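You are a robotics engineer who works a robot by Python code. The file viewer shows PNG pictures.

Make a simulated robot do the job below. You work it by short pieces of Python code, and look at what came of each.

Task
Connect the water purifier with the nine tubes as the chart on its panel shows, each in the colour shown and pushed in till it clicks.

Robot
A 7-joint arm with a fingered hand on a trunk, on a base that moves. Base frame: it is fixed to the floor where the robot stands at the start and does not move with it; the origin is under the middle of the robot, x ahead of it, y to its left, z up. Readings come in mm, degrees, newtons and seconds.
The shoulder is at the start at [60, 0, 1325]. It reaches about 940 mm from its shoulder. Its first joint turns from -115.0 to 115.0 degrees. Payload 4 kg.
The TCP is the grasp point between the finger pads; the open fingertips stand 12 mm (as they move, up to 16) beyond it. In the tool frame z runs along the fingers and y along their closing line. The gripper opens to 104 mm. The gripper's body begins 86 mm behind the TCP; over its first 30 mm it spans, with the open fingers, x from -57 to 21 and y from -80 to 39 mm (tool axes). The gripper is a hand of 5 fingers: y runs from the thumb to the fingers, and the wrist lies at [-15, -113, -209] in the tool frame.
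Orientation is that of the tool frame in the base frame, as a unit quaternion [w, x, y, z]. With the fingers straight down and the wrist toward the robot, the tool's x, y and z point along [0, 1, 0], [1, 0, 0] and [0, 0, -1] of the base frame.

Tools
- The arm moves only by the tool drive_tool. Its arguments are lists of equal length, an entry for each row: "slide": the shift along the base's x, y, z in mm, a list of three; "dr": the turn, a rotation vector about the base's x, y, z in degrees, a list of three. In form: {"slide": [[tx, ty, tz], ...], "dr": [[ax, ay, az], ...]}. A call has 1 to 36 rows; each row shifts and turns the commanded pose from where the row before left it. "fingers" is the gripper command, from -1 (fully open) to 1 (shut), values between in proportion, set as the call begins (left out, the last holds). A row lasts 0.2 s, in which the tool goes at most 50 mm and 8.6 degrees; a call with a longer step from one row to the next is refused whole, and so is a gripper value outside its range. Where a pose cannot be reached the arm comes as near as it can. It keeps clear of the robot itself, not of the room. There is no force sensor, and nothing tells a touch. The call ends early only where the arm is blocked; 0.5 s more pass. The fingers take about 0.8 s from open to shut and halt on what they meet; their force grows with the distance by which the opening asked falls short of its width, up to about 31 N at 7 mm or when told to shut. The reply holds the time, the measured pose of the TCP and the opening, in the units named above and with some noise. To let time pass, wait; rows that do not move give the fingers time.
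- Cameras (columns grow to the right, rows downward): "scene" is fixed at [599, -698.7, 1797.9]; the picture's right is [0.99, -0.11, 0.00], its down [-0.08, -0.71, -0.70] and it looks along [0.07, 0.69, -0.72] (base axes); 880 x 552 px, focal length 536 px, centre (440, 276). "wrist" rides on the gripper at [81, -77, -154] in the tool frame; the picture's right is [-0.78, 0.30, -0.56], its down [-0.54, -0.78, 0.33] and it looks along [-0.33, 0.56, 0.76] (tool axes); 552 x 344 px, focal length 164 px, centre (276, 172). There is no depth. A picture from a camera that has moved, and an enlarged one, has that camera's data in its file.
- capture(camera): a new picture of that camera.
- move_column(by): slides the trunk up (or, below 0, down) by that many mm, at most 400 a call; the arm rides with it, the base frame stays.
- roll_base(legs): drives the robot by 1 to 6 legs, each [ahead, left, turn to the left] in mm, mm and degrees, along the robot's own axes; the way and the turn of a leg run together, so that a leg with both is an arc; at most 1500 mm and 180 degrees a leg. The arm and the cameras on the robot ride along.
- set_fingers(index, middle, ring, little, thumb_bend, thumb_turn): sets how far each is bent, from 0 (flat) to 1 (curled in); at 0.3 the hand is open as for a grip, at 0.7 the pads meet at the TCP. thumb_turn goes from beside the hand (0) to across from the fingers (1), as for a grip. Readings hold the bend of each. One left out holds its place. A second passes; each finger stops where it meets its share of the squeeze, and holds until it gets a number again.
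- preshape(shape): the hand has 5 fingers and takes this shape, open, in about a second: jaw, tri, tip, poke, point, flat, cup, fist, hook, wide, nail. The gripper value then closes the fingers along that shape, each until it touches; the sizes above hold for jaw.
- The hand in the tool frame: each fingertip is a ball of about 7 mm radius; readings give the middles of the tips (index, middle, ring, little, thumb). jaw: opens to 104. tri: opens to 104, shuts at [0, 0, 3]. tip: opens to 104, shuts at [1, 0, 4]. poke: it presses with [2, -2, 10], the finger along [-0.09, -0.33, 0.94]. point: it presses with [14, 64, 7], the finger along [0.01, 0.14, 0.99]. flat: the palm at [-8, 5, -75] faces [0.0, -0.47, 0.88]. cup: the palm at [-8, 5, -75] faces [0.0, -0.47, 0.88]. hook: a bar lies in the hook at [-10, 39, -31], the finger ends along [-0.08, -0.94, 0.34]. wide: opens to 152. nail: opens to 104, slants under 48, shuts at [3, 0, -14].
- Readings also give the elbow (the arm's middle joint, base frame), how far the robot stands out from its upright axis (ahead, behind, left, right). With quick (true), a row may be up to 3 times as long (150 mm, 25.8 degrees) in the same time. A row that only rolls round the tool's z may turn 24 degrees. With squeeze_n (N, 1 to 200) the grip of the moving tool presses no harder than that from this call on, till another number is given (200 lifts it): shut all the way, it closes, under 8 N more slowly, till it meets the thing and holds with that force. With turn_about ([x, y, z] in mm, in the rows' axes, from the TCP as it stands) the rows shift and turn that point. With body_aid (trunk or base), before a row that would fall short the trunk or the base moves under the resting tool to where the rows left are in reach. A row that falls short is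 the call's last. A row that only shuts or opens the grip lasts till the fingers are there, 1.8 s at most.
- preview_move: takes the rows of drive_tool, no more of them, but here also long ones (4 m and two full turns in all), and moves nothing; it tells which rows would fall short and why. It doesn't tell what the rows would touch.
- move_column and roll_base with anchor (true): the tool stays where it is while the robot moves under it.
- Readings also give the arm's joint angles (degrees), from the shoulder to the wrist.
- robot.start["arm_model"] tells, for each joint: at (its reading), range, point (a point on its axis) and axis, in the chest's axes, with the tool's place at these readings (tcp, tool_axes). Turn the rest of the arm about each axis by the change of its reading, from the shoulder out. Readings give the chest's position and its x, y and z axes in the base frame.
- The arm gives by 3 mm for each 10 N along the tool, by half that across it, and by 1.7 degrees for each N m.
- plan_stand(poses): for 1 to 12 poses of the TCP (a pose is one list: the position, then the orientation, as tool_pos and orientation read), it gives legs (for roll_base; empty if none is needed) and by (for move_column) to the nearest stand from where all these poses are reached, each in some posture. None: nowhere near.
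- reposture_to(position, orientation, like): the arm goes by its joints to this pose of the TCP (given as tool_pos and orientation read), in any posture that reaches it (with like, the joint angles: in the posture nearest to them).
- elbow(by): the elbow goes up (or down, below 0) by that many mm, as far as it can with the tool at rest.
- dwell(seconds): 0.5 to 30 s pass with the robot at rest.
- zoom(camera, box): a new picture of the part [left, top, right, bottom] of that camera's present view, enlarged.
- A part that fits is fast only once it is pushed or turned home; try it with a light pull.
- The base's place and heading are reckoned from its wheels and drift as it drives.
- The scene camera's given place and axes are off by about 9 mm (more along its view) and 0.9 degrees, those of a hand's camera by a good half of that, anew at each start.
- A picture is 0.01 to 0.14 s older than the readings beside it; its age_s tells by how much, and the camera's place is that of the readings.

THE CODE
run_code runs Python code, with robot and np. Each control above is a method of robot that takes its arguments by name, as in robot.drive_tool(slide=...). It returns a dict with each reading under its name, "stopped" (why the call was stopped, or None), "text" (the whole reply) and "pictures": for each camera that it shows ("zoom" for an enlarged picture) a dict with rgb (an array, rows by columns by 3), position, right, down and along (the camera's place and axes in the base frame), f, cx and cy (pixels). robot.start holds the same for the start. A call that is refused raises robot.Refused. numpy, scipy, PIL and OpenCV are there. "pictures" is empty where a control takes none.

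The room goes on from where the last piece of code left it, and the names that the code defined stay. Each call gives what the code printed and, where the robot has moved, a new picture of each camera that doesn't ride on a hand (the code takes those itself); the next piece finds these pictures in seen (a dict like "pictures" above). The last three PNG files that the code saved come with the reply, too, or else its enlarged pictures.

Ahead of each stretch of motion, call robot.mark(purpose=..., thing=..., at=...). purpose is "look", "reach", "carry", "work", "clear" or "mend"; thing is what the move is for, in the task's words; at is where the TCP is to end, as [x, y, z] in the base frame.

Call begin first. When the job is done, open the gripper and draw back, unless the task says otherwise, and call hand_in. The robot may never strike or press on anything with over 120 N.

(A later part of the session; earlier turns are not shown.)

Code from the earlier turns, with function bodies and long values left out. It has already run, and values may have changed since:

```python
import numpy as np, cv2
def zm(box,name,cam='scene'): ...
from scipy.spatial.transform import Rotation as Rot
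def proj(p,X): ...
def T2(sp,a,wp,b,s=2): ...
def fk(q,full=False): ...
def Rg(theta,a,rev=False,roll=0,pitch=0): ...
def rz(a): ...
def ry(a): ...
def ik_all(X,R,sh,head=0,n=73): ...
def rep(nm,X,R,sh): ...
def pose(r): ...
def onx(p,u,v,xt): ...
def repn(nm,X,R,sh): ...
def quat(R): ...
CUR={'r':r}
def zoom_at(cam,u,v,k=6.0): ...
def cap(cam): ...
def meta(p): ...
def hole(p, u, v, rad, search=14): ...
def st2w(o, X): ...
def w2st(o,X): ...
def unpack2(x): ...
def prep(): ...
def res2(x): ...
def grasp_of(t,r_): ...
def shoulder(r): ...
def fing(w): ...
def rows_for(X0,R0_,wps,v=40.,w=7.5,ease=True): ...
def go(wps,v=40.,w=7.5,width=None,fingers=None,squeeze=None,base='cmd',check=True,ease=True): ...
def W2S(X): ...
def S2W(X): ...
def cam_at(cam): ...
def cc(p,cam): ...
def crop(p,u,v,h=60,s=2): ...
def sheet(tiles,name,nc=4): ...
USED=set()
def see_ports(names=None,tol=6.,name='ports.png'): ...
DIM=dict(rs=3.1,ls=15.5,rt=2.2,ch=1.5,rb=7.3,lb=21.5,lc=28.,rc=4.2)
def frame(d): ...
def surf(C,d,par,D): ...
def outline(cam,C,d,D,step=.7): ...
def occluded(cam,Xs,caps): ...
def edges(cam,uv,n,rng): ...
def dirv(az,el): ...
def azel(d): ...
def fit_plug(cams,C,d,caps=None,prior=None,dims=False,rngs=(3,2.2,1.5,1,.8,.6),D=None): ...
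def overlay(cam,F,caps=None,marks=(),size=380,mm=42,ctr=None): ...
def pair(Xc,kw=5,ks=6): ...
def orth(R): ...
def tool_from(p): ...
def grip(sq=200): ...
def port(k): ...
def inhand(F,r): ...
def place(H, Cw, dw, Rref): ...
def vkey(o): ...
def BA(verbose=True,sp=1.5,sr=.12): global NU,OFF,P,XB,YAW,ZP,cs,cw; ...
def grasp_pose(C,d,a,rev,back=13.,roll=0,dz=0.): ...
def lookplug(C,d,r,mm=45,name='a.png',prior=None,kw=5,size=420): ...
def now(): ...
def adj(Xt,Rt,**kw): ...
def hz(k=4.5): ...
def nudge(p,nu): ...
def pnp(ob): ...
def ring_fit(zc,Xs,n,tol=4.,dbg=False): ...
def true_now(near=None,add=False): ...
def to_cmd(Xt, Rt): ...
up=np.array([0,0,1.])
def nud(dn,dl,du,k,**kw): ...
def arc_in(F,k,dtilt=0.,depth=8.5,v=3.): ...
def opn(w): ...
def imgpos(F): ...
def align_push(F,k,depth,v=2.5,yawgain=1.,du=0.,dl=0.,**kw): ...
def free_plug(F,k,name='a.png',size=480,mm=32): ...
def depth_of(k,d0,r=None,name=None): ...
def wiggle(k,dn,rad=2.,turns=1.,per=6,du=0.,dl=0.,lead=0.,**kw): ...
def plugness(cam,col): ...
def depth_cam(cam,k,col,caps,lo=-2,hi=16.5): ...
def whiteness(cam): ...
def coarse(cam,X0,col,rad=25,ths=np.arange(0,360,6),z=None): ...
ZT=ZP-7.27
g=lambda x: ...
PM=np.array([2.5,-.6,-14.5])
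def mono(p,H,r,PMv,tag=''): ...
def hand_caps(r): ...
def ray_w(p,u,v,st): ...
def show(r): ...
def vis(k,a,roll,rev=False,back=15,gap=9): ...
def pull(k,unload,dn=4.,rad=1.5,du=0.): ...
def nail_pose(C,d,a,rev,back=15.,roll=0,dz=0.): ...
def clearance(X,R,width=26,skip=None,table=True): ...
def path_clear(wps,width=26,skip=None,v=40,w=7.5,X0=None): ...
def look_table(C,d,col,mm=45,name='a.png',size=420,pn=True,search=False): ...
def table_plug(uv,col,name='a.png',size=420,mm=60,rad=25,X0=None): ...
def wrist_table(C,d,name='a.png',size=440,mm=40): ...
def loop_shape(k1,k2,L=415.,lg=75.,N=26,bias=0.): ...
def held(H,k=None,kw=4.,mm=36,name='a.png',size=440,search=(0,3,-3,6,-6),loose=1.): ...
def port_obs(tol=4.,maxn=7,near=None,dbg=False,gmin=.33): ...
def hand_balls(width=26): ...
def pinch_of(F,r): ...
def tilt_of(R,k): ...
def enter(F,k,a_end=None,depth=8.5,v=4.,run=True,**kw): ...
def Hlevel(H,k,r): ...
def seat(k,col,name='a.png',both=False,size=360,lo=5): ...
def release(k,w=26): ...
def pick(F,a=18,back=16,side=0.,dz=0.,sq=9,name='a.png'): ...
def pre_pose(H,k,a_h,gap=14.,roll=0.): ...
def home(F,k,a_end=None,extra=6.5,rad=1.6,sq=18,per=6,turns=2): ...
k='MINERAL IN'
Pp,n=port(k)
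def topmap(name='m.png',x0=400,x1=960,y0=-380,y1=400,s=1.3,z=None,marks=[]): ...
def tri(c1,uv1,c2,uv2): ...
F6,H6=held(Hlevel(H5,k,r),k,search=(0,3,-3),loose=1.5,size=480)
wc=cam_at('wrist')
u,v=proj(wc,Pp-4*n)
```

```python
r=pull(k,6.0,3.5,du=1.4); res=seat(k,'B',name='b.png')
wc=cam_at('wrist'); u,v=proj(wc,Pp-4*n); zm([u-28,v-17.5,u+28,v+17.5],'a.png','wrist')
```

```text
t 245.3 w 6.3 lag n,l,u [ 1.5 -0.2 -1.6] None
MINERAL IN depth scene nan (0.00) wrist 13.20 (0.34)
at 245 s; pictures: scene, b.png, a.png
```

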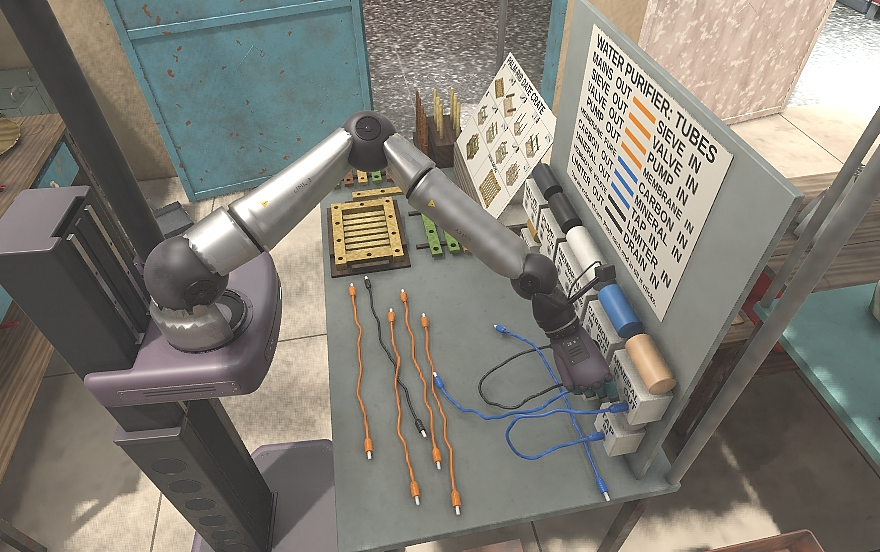

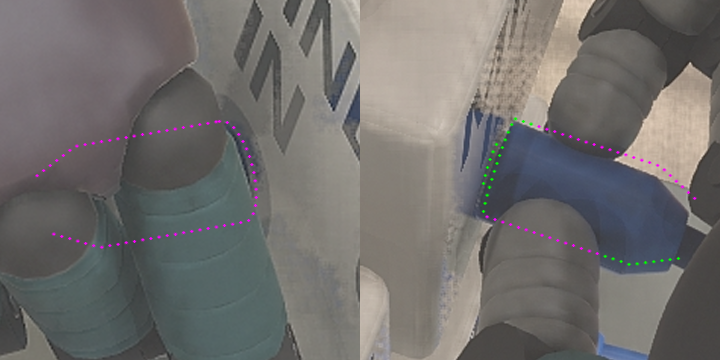

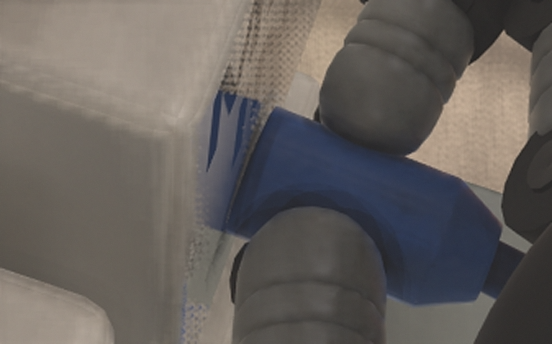

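```python
r=wiggle(k,-2.5,rad=.8,turns=.5,per=6,du=.3,lead=.4)
wc=cam_at('wrist'); u,v=proj(wc,Pp-4*n); zm([u-28,v-17.5,u+28,v+17.5],'a.png','wrist')
sc_=cam_at('scene'); u,v=proj(sc_,Pp-8*n); zm([u-40,v-25,u+40,v+25],'b.png')
```

```text
t 246.3 w 6.0 lag n,l,u [ 3.6  0.  -1.5] None
at 246 s; pictures: scene, a.png, b.png
```

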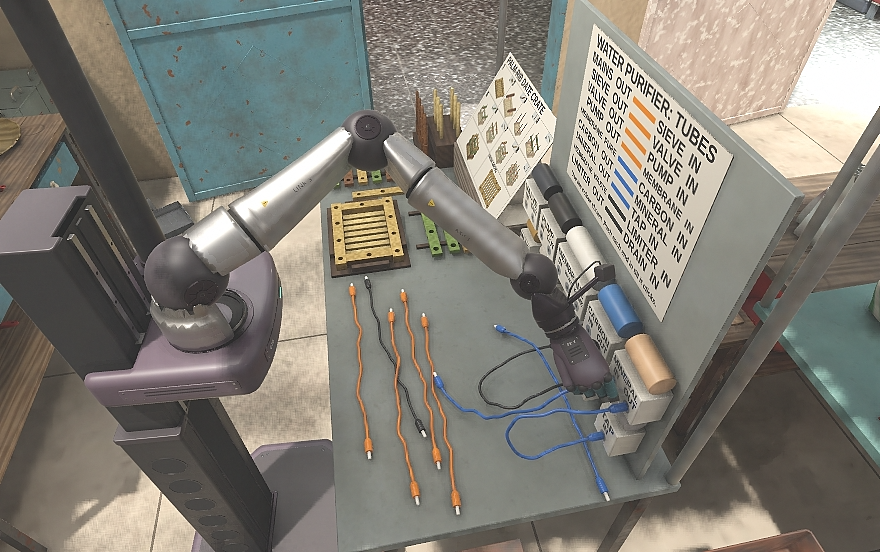

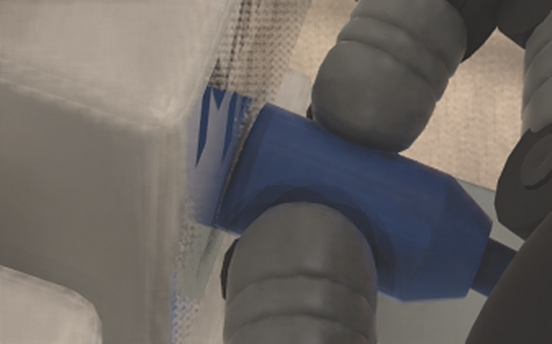

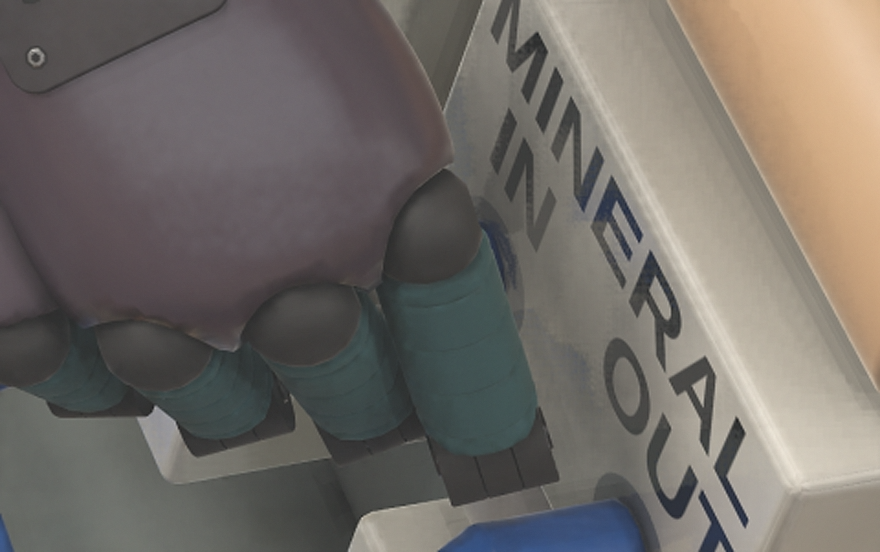

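```python
USED.add(k)
Ff=table_plug((438,381),'B'); topmap()
```

```text
plug [641.3 -31.6 808.1] [106.2  -0.1] [(85, 137)] 2.8
at 246 s; pictures: a.png, m.png
```

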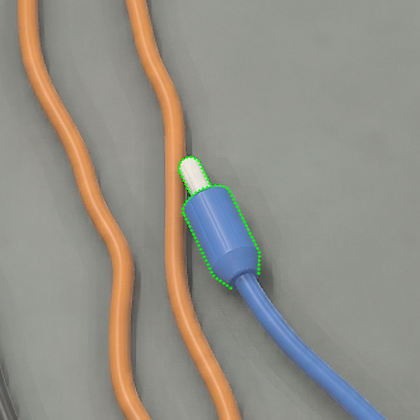

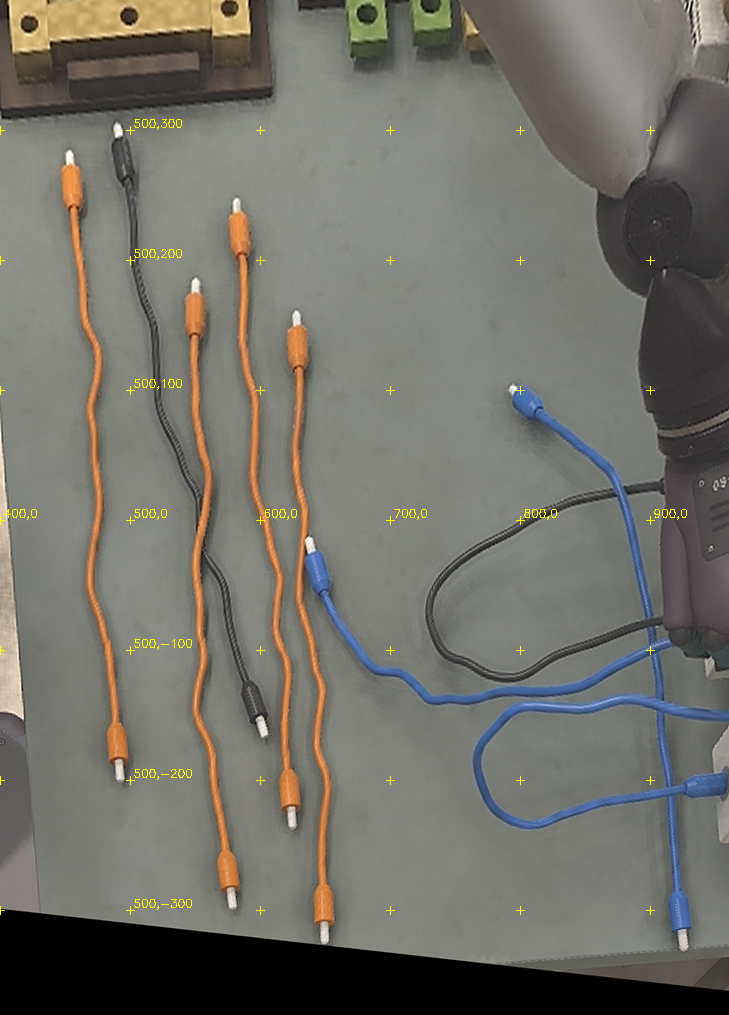

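```python
def release(k,w=26,dl=0.,fw=2.):
    Xc,Rc=CUR['cmd']; Pp,n=port(k); l=np.cross(up,n); robot.mark(purpose='clear',thing='tube end in '+k,at=(Xc-12*n+30*up).round().tolist()); go([(Xc+fw*n+dl*l,Rc)],width=w); Xc,Rc=CUR['cmd']
    return (Xc-14*n+30*up,Rc)
Xg,Rgr=nail_pose(Ff['C'],Ff['d'],15,False,back=16,roll=-3)
w0=release(k,21,dl=1.5,fw=2.5)
robot.mark(purpose='reach',thing='blue tube (second end, for CARBON OUT)',at=Xg.round().tolist())
wps=[w0,(np.array([800,-150,1030.]),Rg(40,24,False,0)),(np.array([675,-62,900.]),Rg(92,17,False,-2)),(Xg+[0,0,30],Rgr)]
print(path_clear(wps,skip=k))
go(wps,v=36,width=26)
F2=wrist_table(Ff['C'],Ff['d'],size=500,mm=50); seat(k,'B',name='b.png')
```

```text
t 247.2 pos [ 919.6 -216.6 1006.7] w 23.1 q [-33, 74, -62, 80, 41, 23, 78]  
   err [ 0.8 -1.5 -0.2] [-0.28 -0.01  0.21] 1 rows
[(8.4, 'plug MINERAL OUT', 'index', 0), (10.2, 'CARBON', 'thumb', 0), (11.1, 'MINERAL', 'thumb', 0), (38.1, 'table', 'ring', 16)]
t 251.2 pos [645.3 -48.2 823.6] w 26.4 q [13, 67, 1, 118, -42, -46, 15]  
   err [-1.4 -2.9 -1.6] [-0.06 -0.09  0.18] 17 rows
plug (hand camera) [641.6 -30.  808.1] [105.7  -0. ] [(71, 124)]
MINERAL IN depth scene 14.41 (0.84) wrist 16.05 (0.28)
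at 251 s; pictures: scene, a.png, b.png
```

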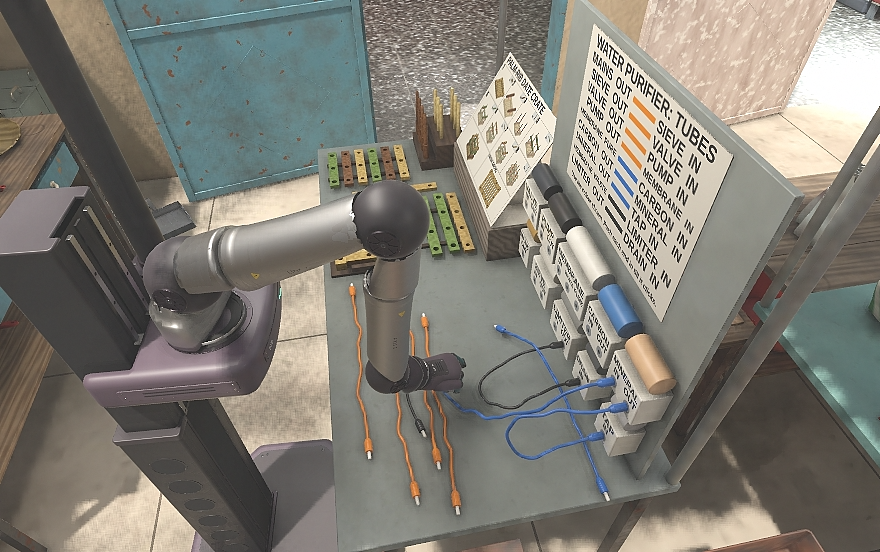

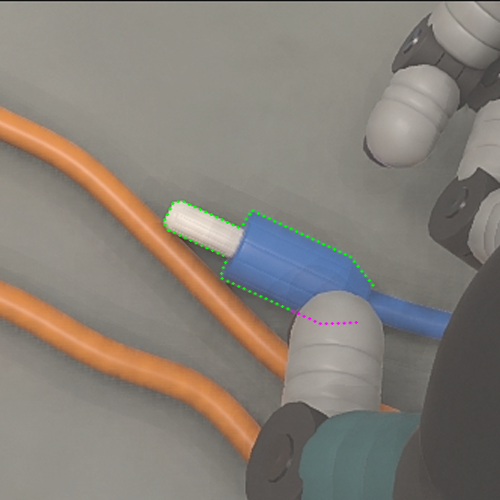

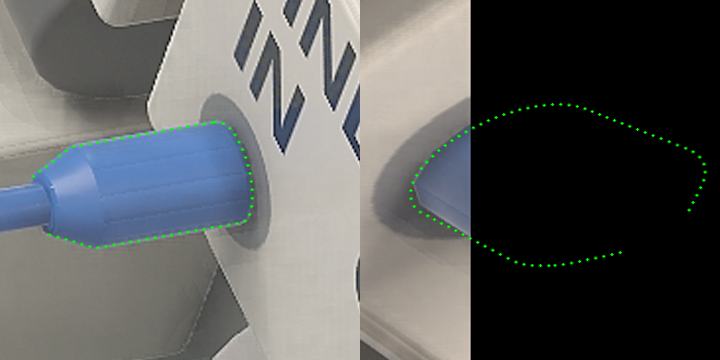

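```python
Xg,Rgr=nail_pose(F2['C'],F2['d'],15,False,back=16,roll=-3); lg=np.cross(up,F2['d'])
for w_ in (26,10):
    Bs,nm=hand_balls(w_); C=Xg+Bs[:,:3]@Rgr.T; Q=F2['C']-16*F2['d']
    print(w_)
    for c,b,n_ in zip(C,Bs,nm):
        if c[2]-b[3]-ZT<16: print('  ',n_,np.round([(c-Q)@F2['d'],(c-Q)@lg,c[2]-b[3]-ZT,b[3]],1))
```

```text
26
   index [  0.5 -20.6   1.2   8. ]
   index [  0.2 -28.9   4.9   8. ]
   index [ -0.2 -37.3   8.6   8. ]
   index [ -0.2 -37.3   6.6  10. ]
   index [ -1.5 -39.2  14.3  10. ]
   thumb [-0.7 20.4 -0.4  9. ]
   thumb [-1.2 31.   1.   9. ]
   thumb [-1.7 41.6  2.3  9. ]
   thumb [-1.7 41.6 -0.2 11.5]
   thumb [-4.3 42.   7.6 11.5]
   thumb [-6.9 42.4 15.3 11.5]
   middle [-14.3 -32.1   9.3  10.5]
   ring [-32.8 -25.1   8.1  10.5]
   ring [-34.8 -25.4  14.7  10.5]
   little [-50.8 -17.9  13.3  10.5]
   middle [-14.3 -32.1  10.3   9.5]
   middle [-14.5 -23.7  10.5   9.5]
   middle [-14.7 -15.4  10.7   9.5]
   middle [-14.9  -7.   10.9   9.5]
   ring [-32.8 -25.1   9.1   9.5]
   ring [-32.9 -17.1  10.4   9.5]
   ring [-33.   -9.   11.7   9.5]
   ring [-33.1  -0.9  13.    9.5]
   little [-50.8 -17.9  14.8   9. ]
   little [-49.1  -8.3  15.8   9. ]
10
   index [  0.5 -12.6   0.8   8. ]
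   index [  0.2 -20.9   4.5   8. ]
   index [ -0.2 -29.3   8.2   8. ]
   index [ -0.2 -29.3   6.2  10. ]
   index [ -1.5 -31.5  13.9  10. ]
   thumb [-0.7 12.4 -0.   9. ]
   thumb [-1.2 23.   1.4  9. ]
   thumb [-1.7 33.6  2.8  9. ]
   thumb [-1.7 33.6  0.3 11.5]
   thumb [-4.3 35.4  7.9 11.5]
   thumb [-6.9 37.2 15.6 11.5]
   middle [-14.3 -32.1   9.3  10.5]
   ring [-32.8 -25.1   8.1  10.5]
   ring [-34.8 -25.4  14.7  10.5]
   little [-50.8 -17.9  13.3  10.5]
   middle [-14.3 -32.1  10.3   9.5]
   middle [-14.5 -23.7  10.5   9.5]
   middle [-14.7 -15.4  10.7   9.5]
   middle [-14.9  -7.   10.9   9.5]
   ring [-32.8 -25.1   9.1   9.5]
   ring [-32.9 -17.1  10.4   9.5]
   ring [-33.   -9.   11.7   9.5]
   ring [-33.1  -0.9  13.    9.5]
   little [-50.8 -17.9  14.8   9. ]
   little [-49.1  -8.3  15.8   9. ]
at 251 s; pictures: none, as the robot has not moved
```

```python
robot.mark(purpose='reach',thing='blue tube (second end): slide its plug clear of the orange tube and pinch it',at=(Xg-40*lg).round().tolist())
Xa,Ra=to_cmd(Xg-3*lg+[0,0,7.],Rgr)
go([(Xa,Ra)],v=12)
R2=rz(np.radians(-12))@Ra
go([(Xa-45*lg+3*F2['d'],R2)],v=13)
F3=wrist_table(F2['C']-38*lg+3*F2['d'],dirv(azel(F2['d'])[0]-15,0),size=500,mm=50)
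```

```text
t 252.6 pos [650.  -44.5 802.1] w 26.4 q [12, 71, 2, 116, -40, -46, 14]  
   err [-0.3 -1.4 -1.5] [ 0.17 -0.48  0.39] 4 rows
t 254.0 pos [692.6 -30.8 802.8] w 26.4 q [7, 71, 4, 113, -22, -44, 16]  
   err [-0.2 -2.8 -0.8] [ 0.1  -0.04  0.31] 5 rows
plug (hand camera) [676.7 -16.8 808.1] [93.6  0. ] [(22, 107)]
at 254 s; pictures: scene, a.png
```

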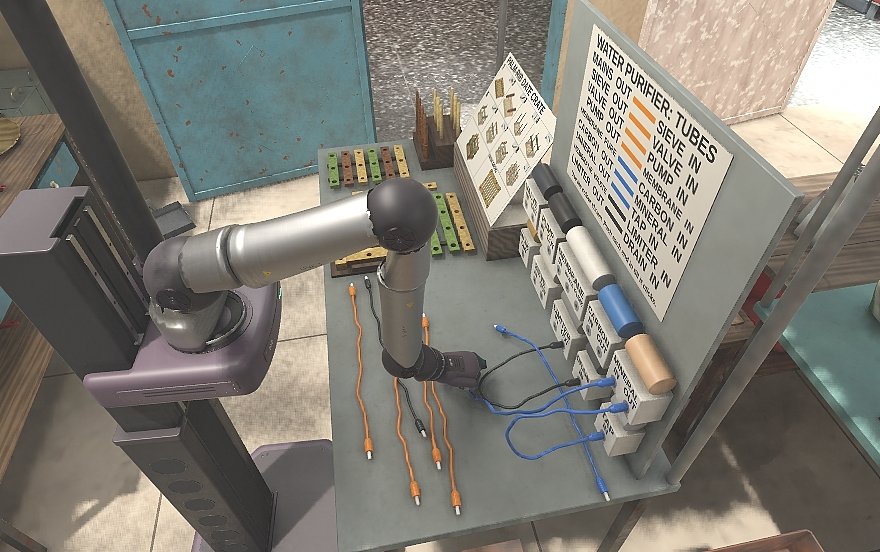

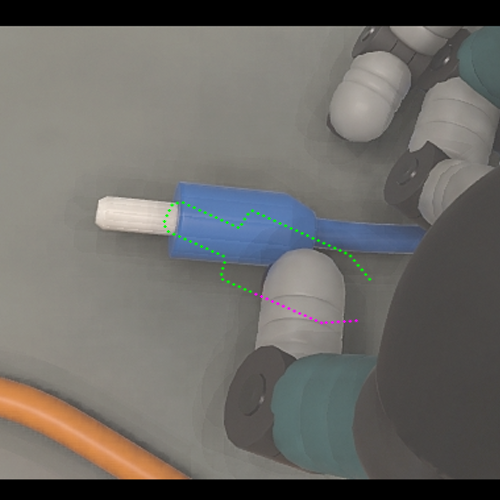

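```python
def wrist_find(X0,col,name='a.png',rad=25,size=440,mm=45):
    wc=cam_at('wrist'); cam=cc(zoom_at('wrist',*proj(wc,X0),k=4),'wrist'); s_,C,d=coarse(cam,X0,col,rad); print('coarse',C.round(1),azel(d),s_); return wrist_table(C,d,name=name,size=size,mm=mm)
F3=wrist_table(np.array([687,-5,ZP]),dirv(75,0),size=500,mm=50)
```

```text
plug (hand camera) [686.4  -3.7 808.1] [81.1 -0. ] [(17, 143)]
at 254 s; pictures: a.png
```

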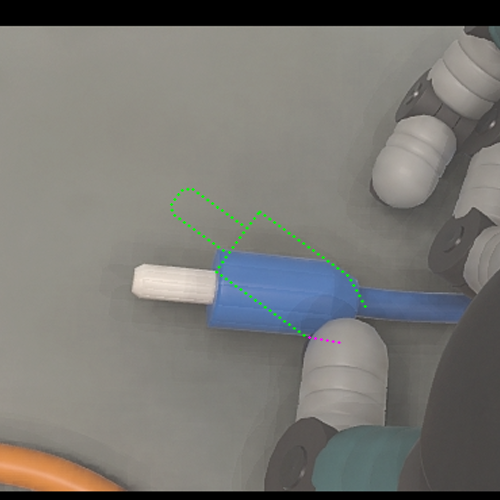

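```python
F3=wrist_find(np.array([675,-8,ZP]),'B')
```

```text
coarse [675.5  -4.5 808.1] (np.float64(114.00000000000001), np.float64(0.0)) 2.8
plug (hand camera) [675.4  -3.6 808.3] [112.9  -0.3] [(102, 127)]
at 254 s; pictures: a.png
```

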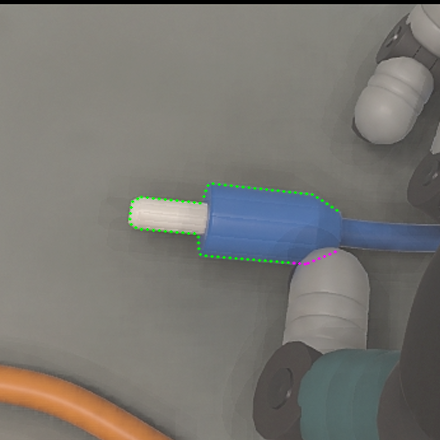

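```python
Xg,Rgr=nail_pose(F3['C'],F3['d'],15,False,back=16.5,roll=-3); lg=np.cross(up,F3['d']); Xa,Ra=to_cmd(Xg-1.5*lg,Rgr)
go([(Xa+[0,0,6.5],Ra),(Xa,Ra)],v=9,w=6)
F4=wrist_table(F3['C'],F3['d'],size=440,mm=45); print(inhand(F4,CUR['t']))
```

```text
t 255.9 pos [684.9 -18.7 794.3] w 26.5 q [12, 72, 5, 108, -48, -38, 18]  
   err [ 0.7 -1.7 -1.8] [-0.13 -0.17  0.33] 6 rows
plug (hand camera) [674.2  -3.2 808.1] [110.3  -0.1] [(99, 130)]
(array([19.98519053, -3.09958141, -8.88268481]), array([0.96498646, 0.04804262, 0.25786244]))
at 256 s; pictures: scene, a.png
```

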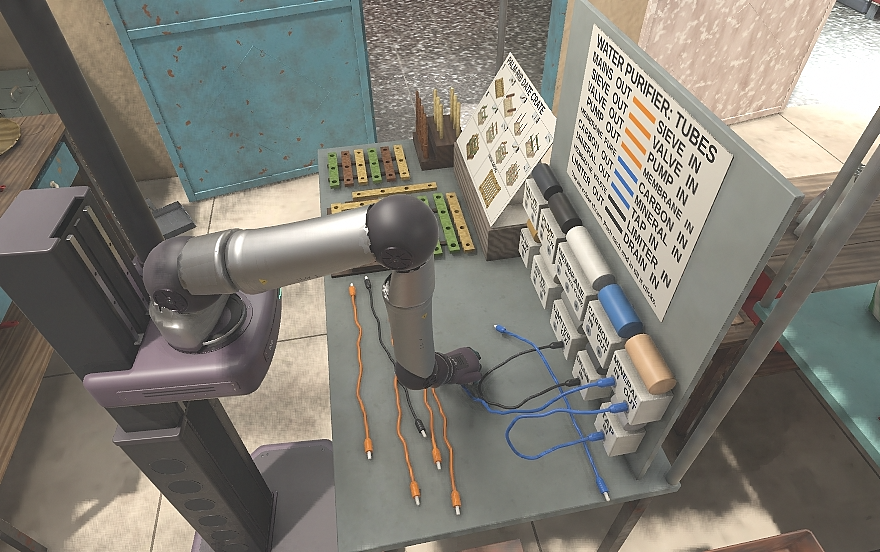

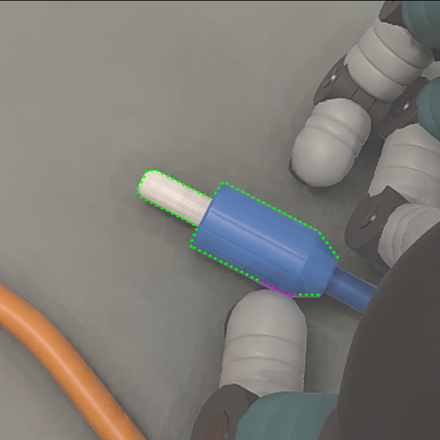

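```python
def finish_pick(F,sq=9,shift=None,name='a.png'):
    if shift is None: r=grip(sq)
    else:
        Xc,Rc=CUR['cmd']; r=robot.drive_tool(slide=[list(shift),[0,0,0],[0,0,0],[0,0,0],[0,0,0]],dr=[[0,0,0]]*5,fingers=1,squeeze_n=sq); CUR['m']=r; CUR['cmd']=(Xc+np.array(shift),Rc); show(r)
    G=wrist_table(F['C'],F['d'],name=name,size=400,mm=36); H=inhand(G,CUR['t']); q=H[0]+((PM-H[0])@H[1])*H[1]
    print('in hand',H[0].round(1),H[1].round(3),'axis pt',q.round(1)); sh_=(-10.2-q[2])/.76*np.array([-.40,.40,.76]); return (H[0]+sh_*.7,H[1])
H=finish_pick(F4,9,shift=1.5*F4['d'])
k='CARBON OUT'; Pp,n=port(k); Xp,Rp=pre_pose(H,k,24); print(Xp,clearance(Xp,Rp,14))
```

```text
t 257.7 pos [684.3 -17.8 794.5] w 9.4 q [12, 72, 5, 108, -47, -38, 17]  
plug (hand camera) [676.2  -0.4 808.1] [114.5  -0.1] [(84, 114)]
in hand [19.7 -0.3 -9.2] [ 0.966 -0.025  0.257] axis pt [  2.3   0.1 -13.8]
[ 881.13439822 -152.12415697  999.29005977] [(25.6, 'plug MINERAL IN', 'index'), (36.5, 'CARBON', 'thumb'), (39.1, 'MINERAL', 'index')]
at 258 s; pictures: scene, a.png
```

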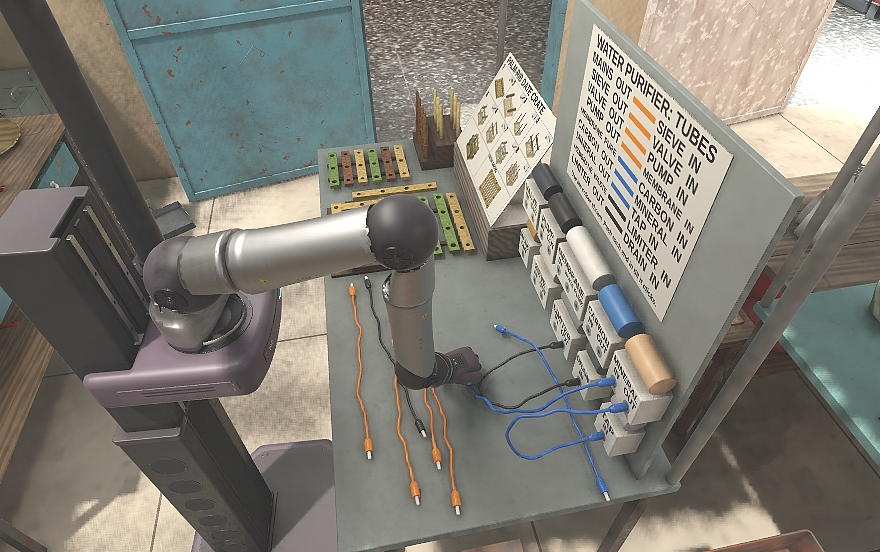

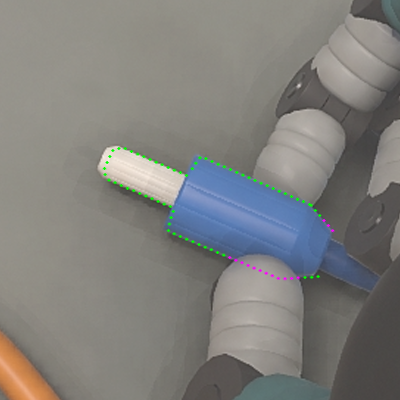

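```python
robot.mark(purpose='carry',thing='blue tube to CARBON OUT',at=Xp.round().tolist())
Xc,Rc=CUR['cmd']
wps=[(Xc+[0,0,18],Rc),(np.array([715,-25,910.]),Rg(88,17,False,-2)),(np.array([810,-100,995.]),Rg(35,22,False,0)),(Xp-8*n,Rp),(Xp,Rp)]
print(path_clear(wps,14))
go(wps,v=32)
F5,H5=held(H,k,size=480)
```

```text
[(19.6, 'table', 'ring', 0), (25.6, 'plug MINERAL IN', 'index', 16), (36.5, 'CARBON', 'thumb', 16), (39.1, 'MINERAL', 'index', 16)]
t 261.8 pos [ 882.6 -153.2  997.8] w 9.1 q [-46, 83, -74, 85, 56, 36, 72]  
   err [ 1.5 -1.1 -1.5] [-0.73  0.18  0.27] 17 rows
pnp 3 [ 0.61 -0.06 -0.03 -0.02 -0.02 -0.  ] res px 1.2
plug azel [ 0.7 22.7] q [(48, 57), (89, 112)] sd [0.12 0.09 0.17 0.58 0.87] | in hand [ 21.4   0.1 -14.4] [0.999 0.045 0.023]
  rel. to port (in, left, up): tip [-13.89   0.2   10.9 ] shoulder [-27.7    1.14   5.11]
at 267 s; pictures: scene, a.png
```

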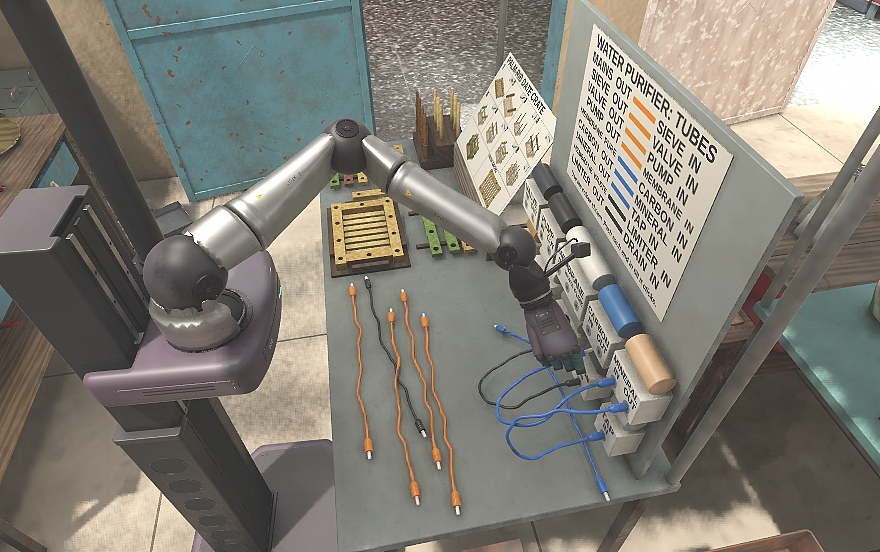

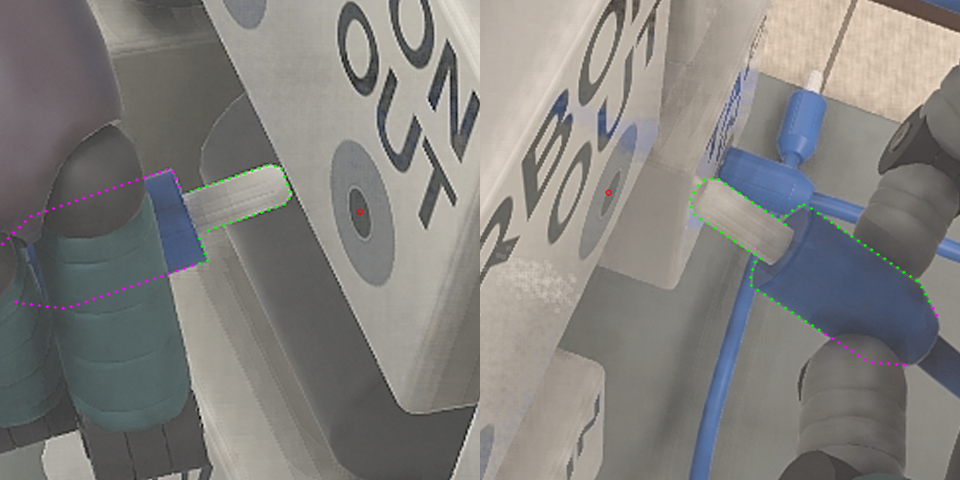

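```python
def realign(F,k,ph0=13.,gap=10.,sq=None,v=6):
    Pp,n=port(k); l=np.cross(up,n); X,R=pose(CUR['t']); T0=F['C']+15*F['d']; q=R.T@(T0-X); az,ph=azel(F['d'])
    R1=Rot.from_rotvec(l*np.radians(max(ph-ph0,0))).as_matrix()@rz(np.radians(azel(n)[0]-az))@R; X1=Pp-gap*n-R1@q
    print('tilt',tilt_of(R1,k),clearance(X1,R1,14)); kw={} if sq is None else dict(fingers=1,squeeze=sq)
    return go([to_cmd(X1,R1)],v=v,w=4,check=False,**kw)
r=realign(F5,k,15,10,sq=12)
F5,H5=held(H5,k,size=480)
```

```text
tilt 16.322090434303178 [(18.2, 'plug MINERAL IN', 'index'), (31.9, 'MINERAL', 'index'), (32.0, 'CARBON', 'index')]
t 268.0 pos [ 881.8 -155.6  990.7] w 8.6 q [-42, 81, -73, 81, 53, 41, 67]  
   err [ 0.1 -1.4 -1.6] [-0.45  0.02  0.33] 4 rows
plug azel [ 2.6 25.3] q [(10, 17), (79, 113)] sd [0.14 0.2  0.37 0.99 1.35] | in hand [ 21.5  -0.2 -19. ] [ 0.985  0.072 -0.158]
  rel. to port (in, left, up): tip [-12.13  -1.     7.44] shoulder [-25.69  -0.55   1.04]
at 271 s; pictures: scene, a.png
```

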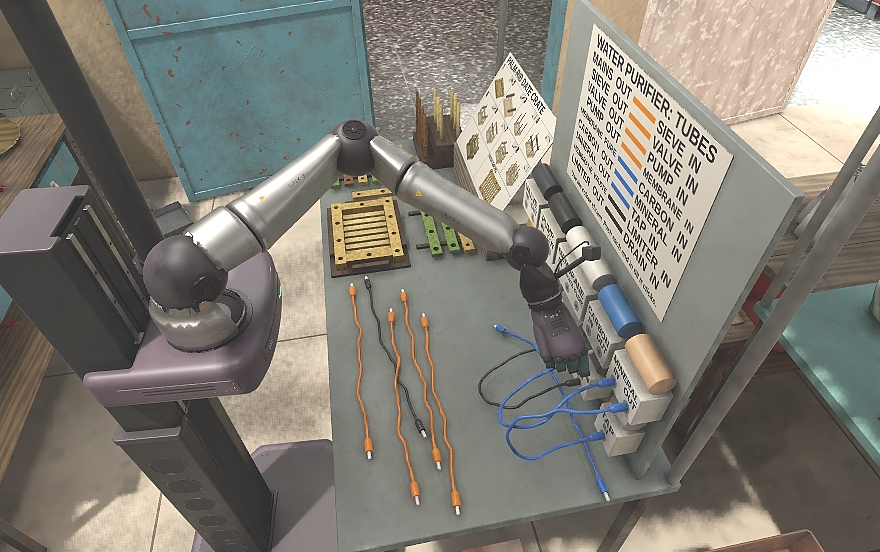

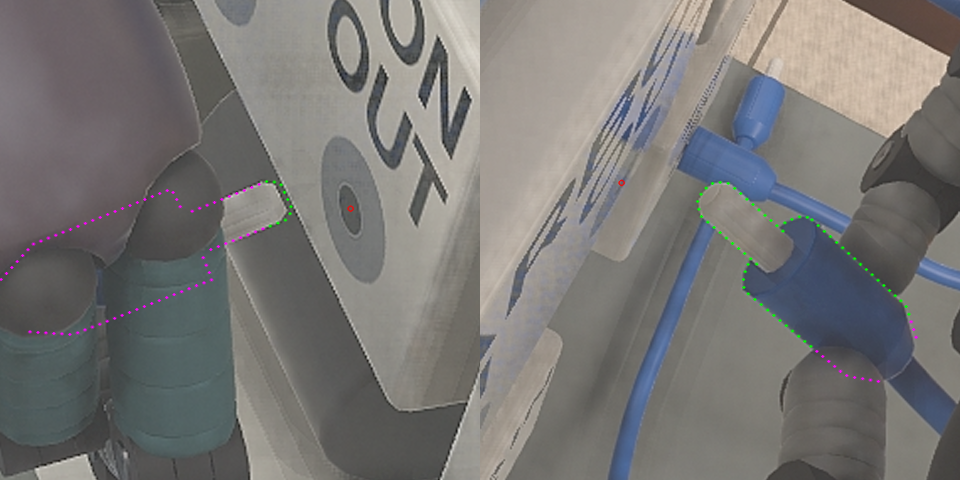

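```python
for i in range(2):
    F5,H5=held(H5,k,size=520,mm=30,search=(0,2,-2),loose=2)
print(DIM)
```

```text
plug azel [ 3.8 27.1] q [(8, 16), (74, 114)] sd [0.19 0.23 0.41 1.21 1.49] | in hand [ 21.5  -0.1 -18.7] [ 0.981  0.053 -0.188]
  rel. to port (in, left, up): tip [-12.15  -0.85   7.67] shoulder [-25.51  -0.67   0.85]
plug azel [ 3.5 26.6] q [(8, 16), (79, 115)] sd [0.16 0.24 0.42 1.18 1.56] | in hand [ 21.5  -0.2 -18.9] [ 0.982  0.057 -0.181]
  rel. to port (in, left, up): tip [-12.2   -0.82   7.72] shoulder [-25.61  -0.58   1.  ]
{'rs': 3.12, 'ls': 15.0, 'rt': 2.2, 'ch': 1.5, 'rb': 7.27, 'lb': 22.0, 'lc': 28.5, 'rc': 4.2}
at 271 s; pictures: a.png
```

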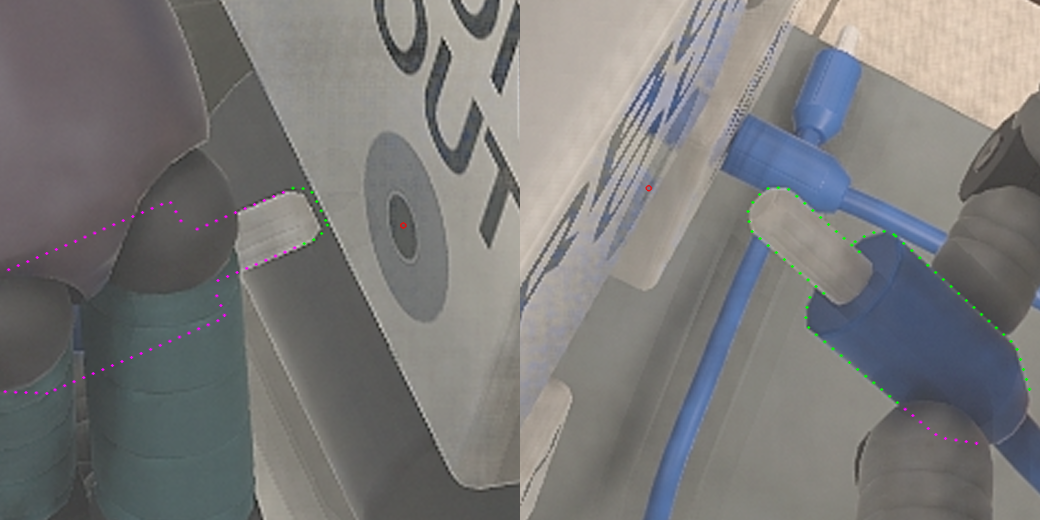

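```python
robot.mark(purpose='work',thing='push blue tube into CARBON OUT',at=(Xp+29*n).round().tolist())
F5['C']=F5['C']-.6*n
wp=enter(F5,k,a_end=27,run=False)
go([wp[0],wp[1],(wp[1][0]*.15+wp[2][0]*.85,wp[2][1])],v=5,w=3,check=False)
F6,H6=held(H5,k,size=520,mm=30,search=(0,2,-2),loose=1)
```

```text
clear at end [(13.6, 'plug MINERAL IN', 'index'), (14.7, 'MINERAL', 'index'), (15.0, 'CARBON', 'index')] home [(6.1, 'CARBON', 'index'), (6.2, 'MINERAL', 'index')]
t 272.7 pos [ 895.9 -154.6  983.5] w 9.3 q [-41, 83, -72, 77, 52, 41, 68]  
   err [-1.4 -2.  -2.2] [-0.44  0.12 -0.01] 6 rows
plug azel [ 4.8 31.6] q [(7, 10), (71, 109)] sd [0.18 0.2  0.36 1.02 1.02] | in hand [ 20.7   0.3 -19.2] [ 0.963  0.047 -0.266]
  rel. to port (in, left, up): tip [-0.1   0.14  0.4 ] shoulder [-12.87   0.09  -7.46]
at 273 s; pictures: scene, a.png
```

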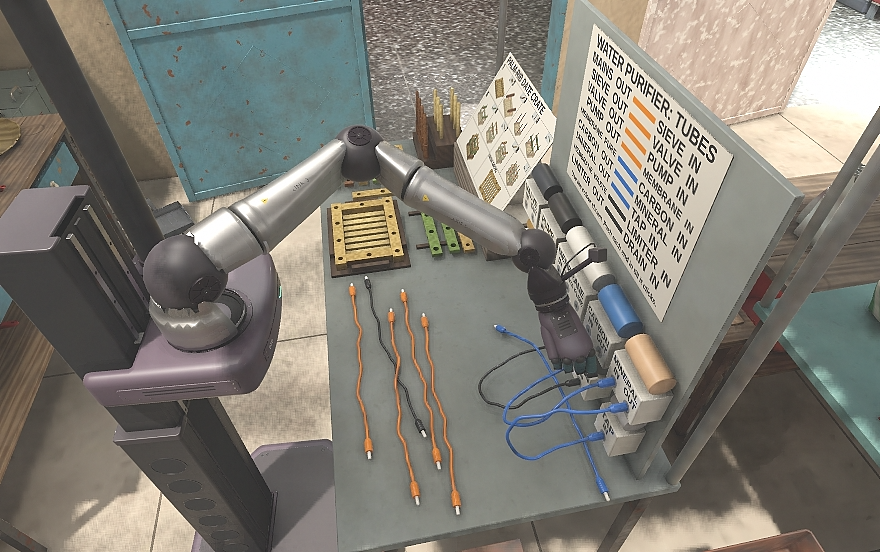

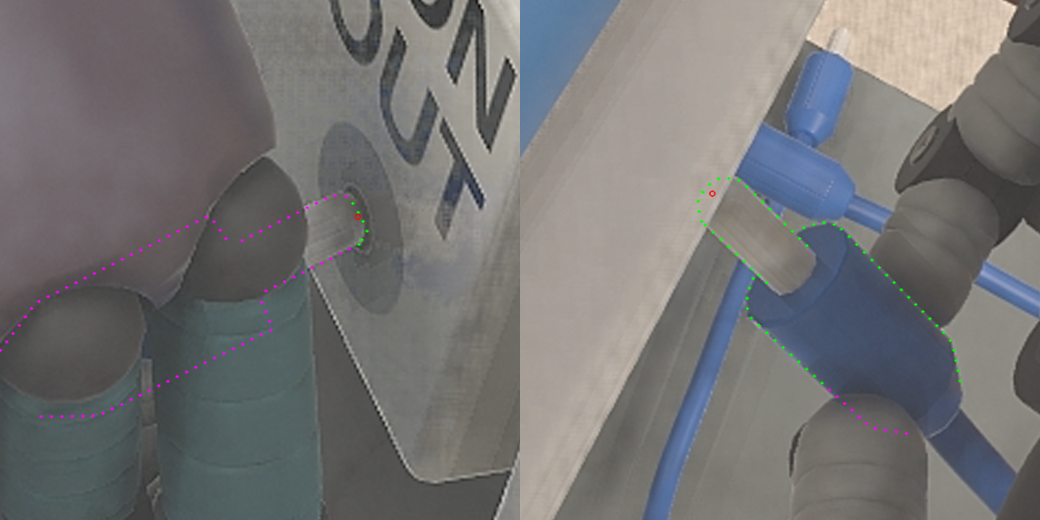

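```python
def level(F,k,a_end,prof=((.78,.8),(.55,2.),(.35,3.3),(.17,5.),(0,7.3)),v=4.):
    Pp,n=port(k); l=np.cross(up,n); X,R=pose(CUR['t']); Q=pinch_of(F,CUR['t']); T0=F['C']+15*F['d']; L=np.linalg.norm(T0-Q); az,ph=azel(F['d']); q=R.T@(Q-X); wps=[]; dt=a_end-tilt_of(R,k)
    for s_,tin in prof:
        p_=np.radians(ph*s_); T=Pp+n*tin+up*np.tan(p_)*np.clip(tin,0,3)*.85; Qt=T-L*(n*np.cos(p_)+up*np.sin(p_))
        Rt=Rot.from_rotvec(-l*np.radians(dt*(1-s_))).as_matrix()@R; wps.append(to_cmd(Qt-Rt@q,Rt))
    print('L',L,'clear',clearance(Qt-Rt@q,Rt,14,skip=k)); return go(wps,v=v,w=3,check=False)
r=level(F6,k,26)
F7,H7=held(Hlevel(H6,k,r),k,search=(0,3,-3),loose=1.5,size=520,mm=30)
```

```text
L 33.78143617415641 clear [(15.0, 'plug MINERAL IN', 'index'), (16.8, 'CARBON', 'index'), (16.8, 'MINERAL', 'index')]
t 274.5 pos [ 901.8 -152.9 1001.5] w 8.3 q [-44, 81, -72, 84, 59, 31, 66]  
   err [-0.3 -0.7 -2. ] [-0.36  0.14  0.21] 7 rows
pnp 2 [-0.73 -0.54  0.67  0.02 -0.02 -0.05] res px 0.7
plug azel [5.7 5.5] q [(7, 41), (35, 125)] sd [0.22 0.25 0.49 1.42 2.75] | in hand [21.1 -0.8 -9.8] [0.936 0.049 0.349]
  rel. to port (in, left, up): tip [8.83 2.67 6.78] shoulder [-6.1   2.38  5.34]
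at 275 s; pictures: scene, a.png
```

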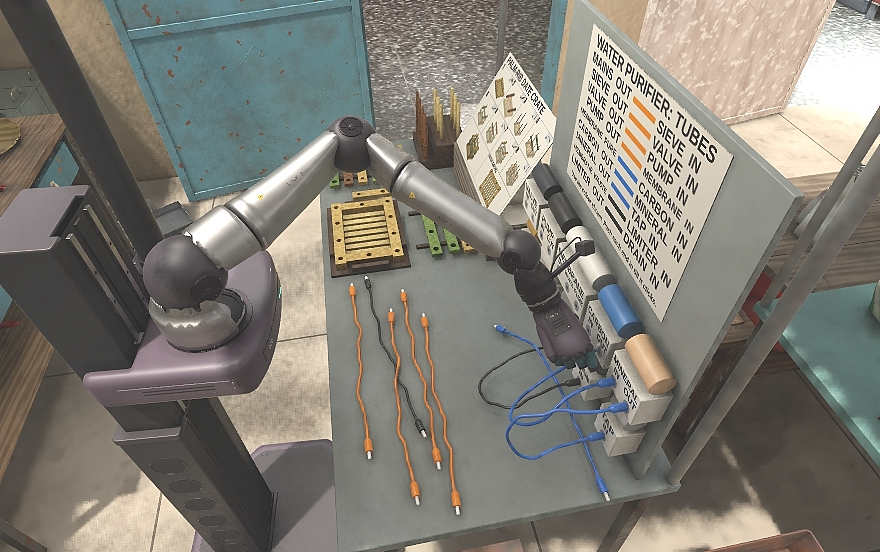

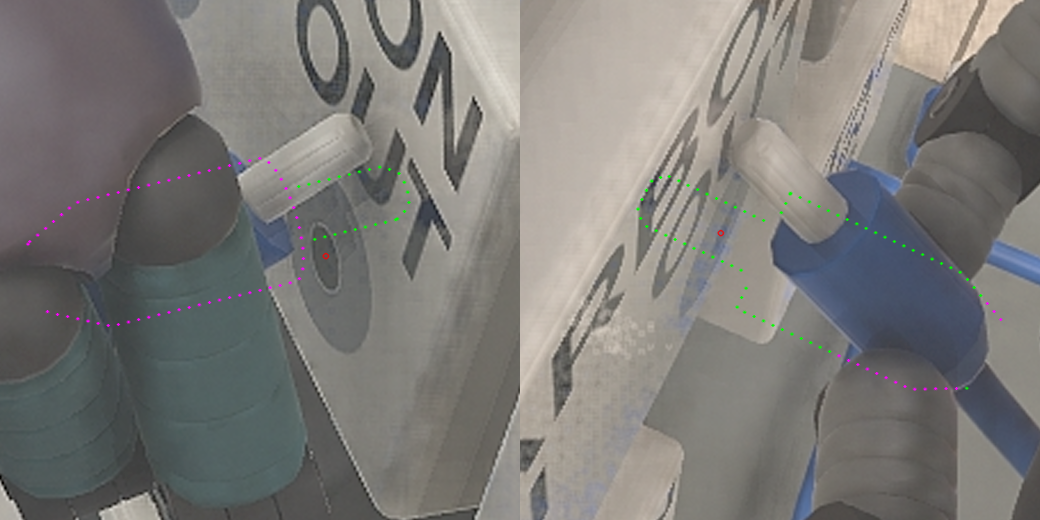

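```python
def Hpitch(H,deg):
    q=H[0]+((PM-H[0])@H[1])*H[1]; L=np.linalg.norm(H[0]-q); d=np.array([np.cos(np.radians(deg)),H[1][1],np.sin(np.radians(deg))]); d/=np.linalg.norm(d); return q+L*d,d
F7,H7=held(Hpitch(H6,-20),k,search=(0,3,-3),loose=2,size=520,mm=36)
print(pinch_of(F7,CUR['t'])-Pp, np.linalg.norm(pinch_of(F7,CUR['t'])-F7['C']))
```

```text
pnp 2 [-0.73 -0.53  0.66  0.02 -0.02 -0.05] res px 0.6
plug azel [ 3.6 42.5] q [(25, 35), (60, 104)] sd [0.19 0.18 0.32 1.36 1.42] | in hand [ 19.8   1.3 -20. ] [ 0.956  0.066 -0.285]
  rel. to port (in, left, up): tip [-0.49 -0.14 24.1 ] shoulder [-11.55   0.04  13.97]
[-24.94623699  -1.73898582   1.65102906] 18.245597384266024
at 275 s; pictures: a.png
```

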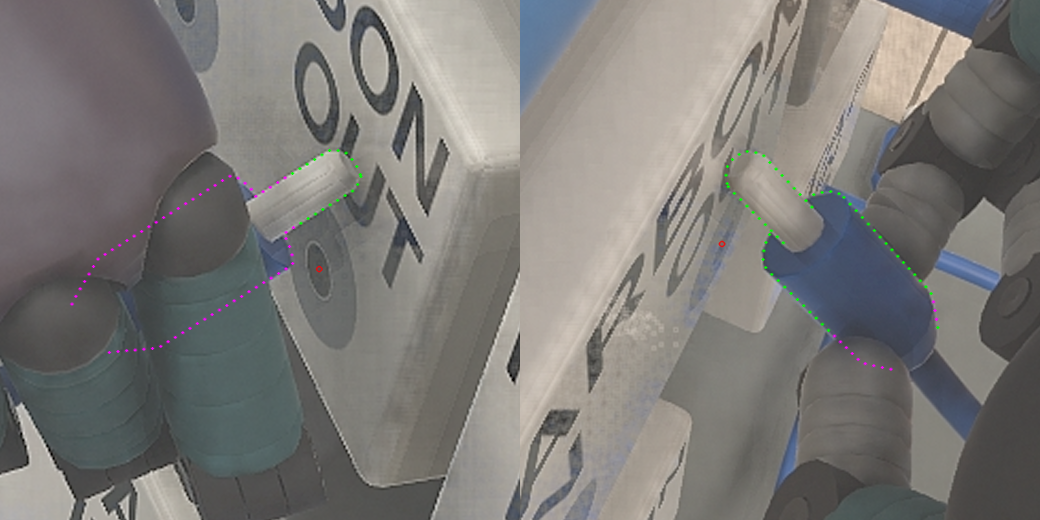

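```python
l=np.cross(up,n); X,R=pose(CUR['t']); Q=pinch_of(F7,CUR['t']); q=R.T@(Q-X)
def pin(a,b,c,R_=None):
    R_=R if R_ is None else R_; return to_cmd(Pp+a*n+b*l+c*up-R_@q,R_)
wps=[pin(-32,0,-6),pin(-32,0,-40),pin(-28,0,-47),pin(-18.5,0,-46),pin(-19.5,0,-36),pin(-24,0,-18.5)]
print(path_clear(wps,14,v=9))
robot.mark(purpose='mend',thing='level the blue plug in the pinch against the box edge',at=wps[-1][0].round().tolist())
go(wps,v=9,check=False)
F8,H8=held(Hpitch(H7,28),k,search=(0,3,-3),loose=2,size=520,mm=40)
```

```text
[(5.7, 'plug MINERAL IN', 'index', 9), (13.0, 'MINERAL', 'index', 9), (13.2, 'CARBON', 'index', 9)]
t 277.7 pos [ 903.1 -154.7  980.6] w 5.7 q [-43, 82, -70, 83, 59, 30, 67]  
   err [-0.  -2.3 -2.7] [-0.37  0.25  0.21] 12 rows
pnp 2 [ 1.74 -2.2  -7.71 -0.    0.    0.01] res px 0.5
plug azel [ 4.5 -3.7] q [(6, 40), (35, 127)] sd [0.37 0.29 0.61 1.44 2.39] | in hand [20.3 -0.7 -7.9] [0.868 0.064 0.493]
  rel. to port (in, left, up): tip [ 11.39  -0.52 -25.91] shoulder [ -3.57  -0.52 -24.93]
at 278 s; pictures: scene, a.png
```

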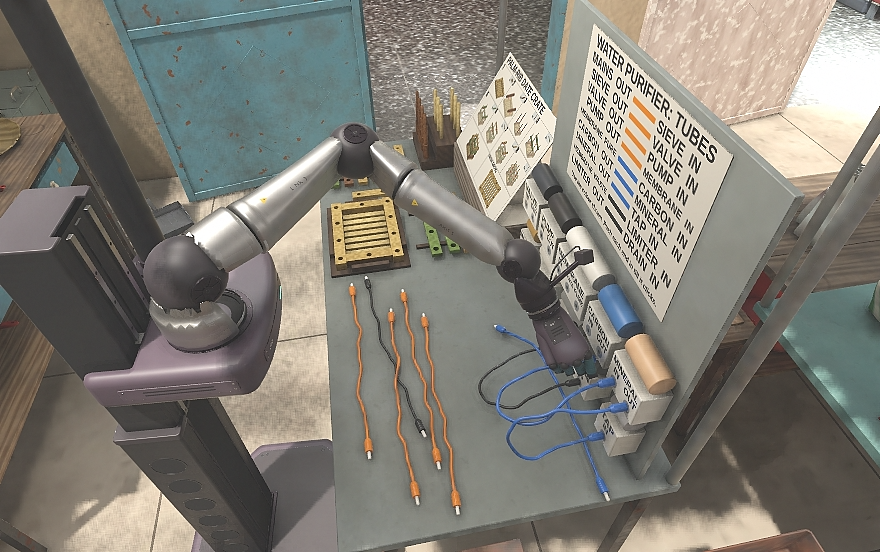

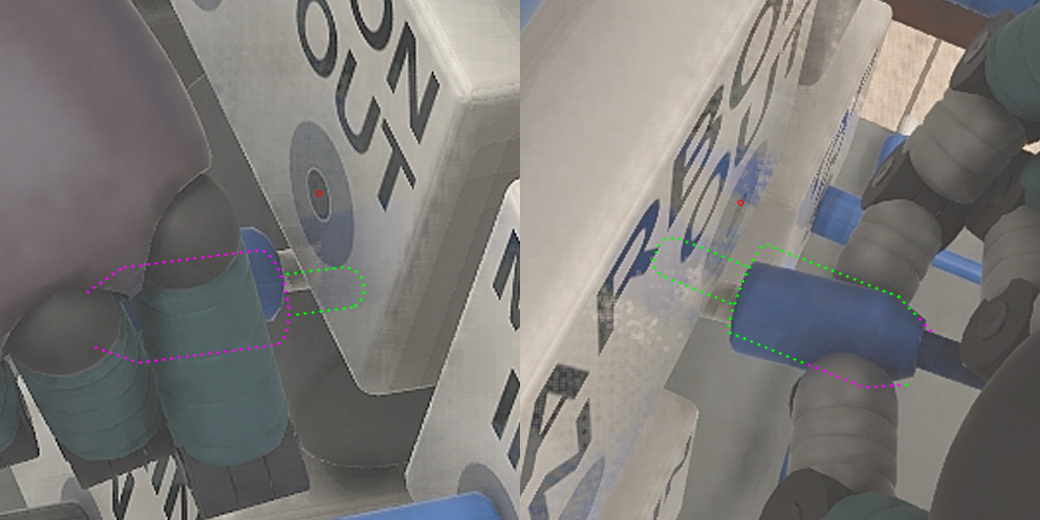

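```python
_tn=true_now
def true_now(near=None,add=False):
    r,nu=_tn(near,add)
    if np.abs(nu[:3]).max()>3.2 or CUR.get('nopnp'):
        r=now(); CUR['t']=r; nu=np.zeros(6); CUR['nu']=nu; print('  (pnp dropped)')
    return r,nu
Hh=Hpitch(H7,33); Hh=(Hh[0]+[0,0,-2.5],Hh[1])
F8,H8=held(Hh,k,search=(0,3,-3,-6),loose=2,size=520,mm=34); print(CUR['m']['fingertips'],CUR['m']['bend']); print(H8[0]+((PM-H8[0])@H8[1])*H8[1])
```

```text
pnp 1 [ 0.5  -0.93  0.23  0.01  0.    0.  ] res px 0.0
plug azel [  0.1 -10.8] q [(11, 35), (31, 146)] sd [0.24 0.18 0.55 1.42 1.63] | in hand [ 20.7  -2.9 -11.8] [0.793 0.138 0.593]
  rel. to port (in, left, up): tip [  8.54   1.84 -16.12] shoulder [ -6.15   2.98 -13.3 ]
[[2.8, 9.3, -13.0], [-7.5, -3.3, -57.4], [-25.2, -5.1, -64.5], [-36.8, -6.1, -70.0], [1.1, -12.9, -15.0]] [0.75, 1.0, 1.0, 1.0, 0.5, 1.0]
[  8.25393418  -5.07290532 -21.15771848]
at 278 s; pictures: a.png
```

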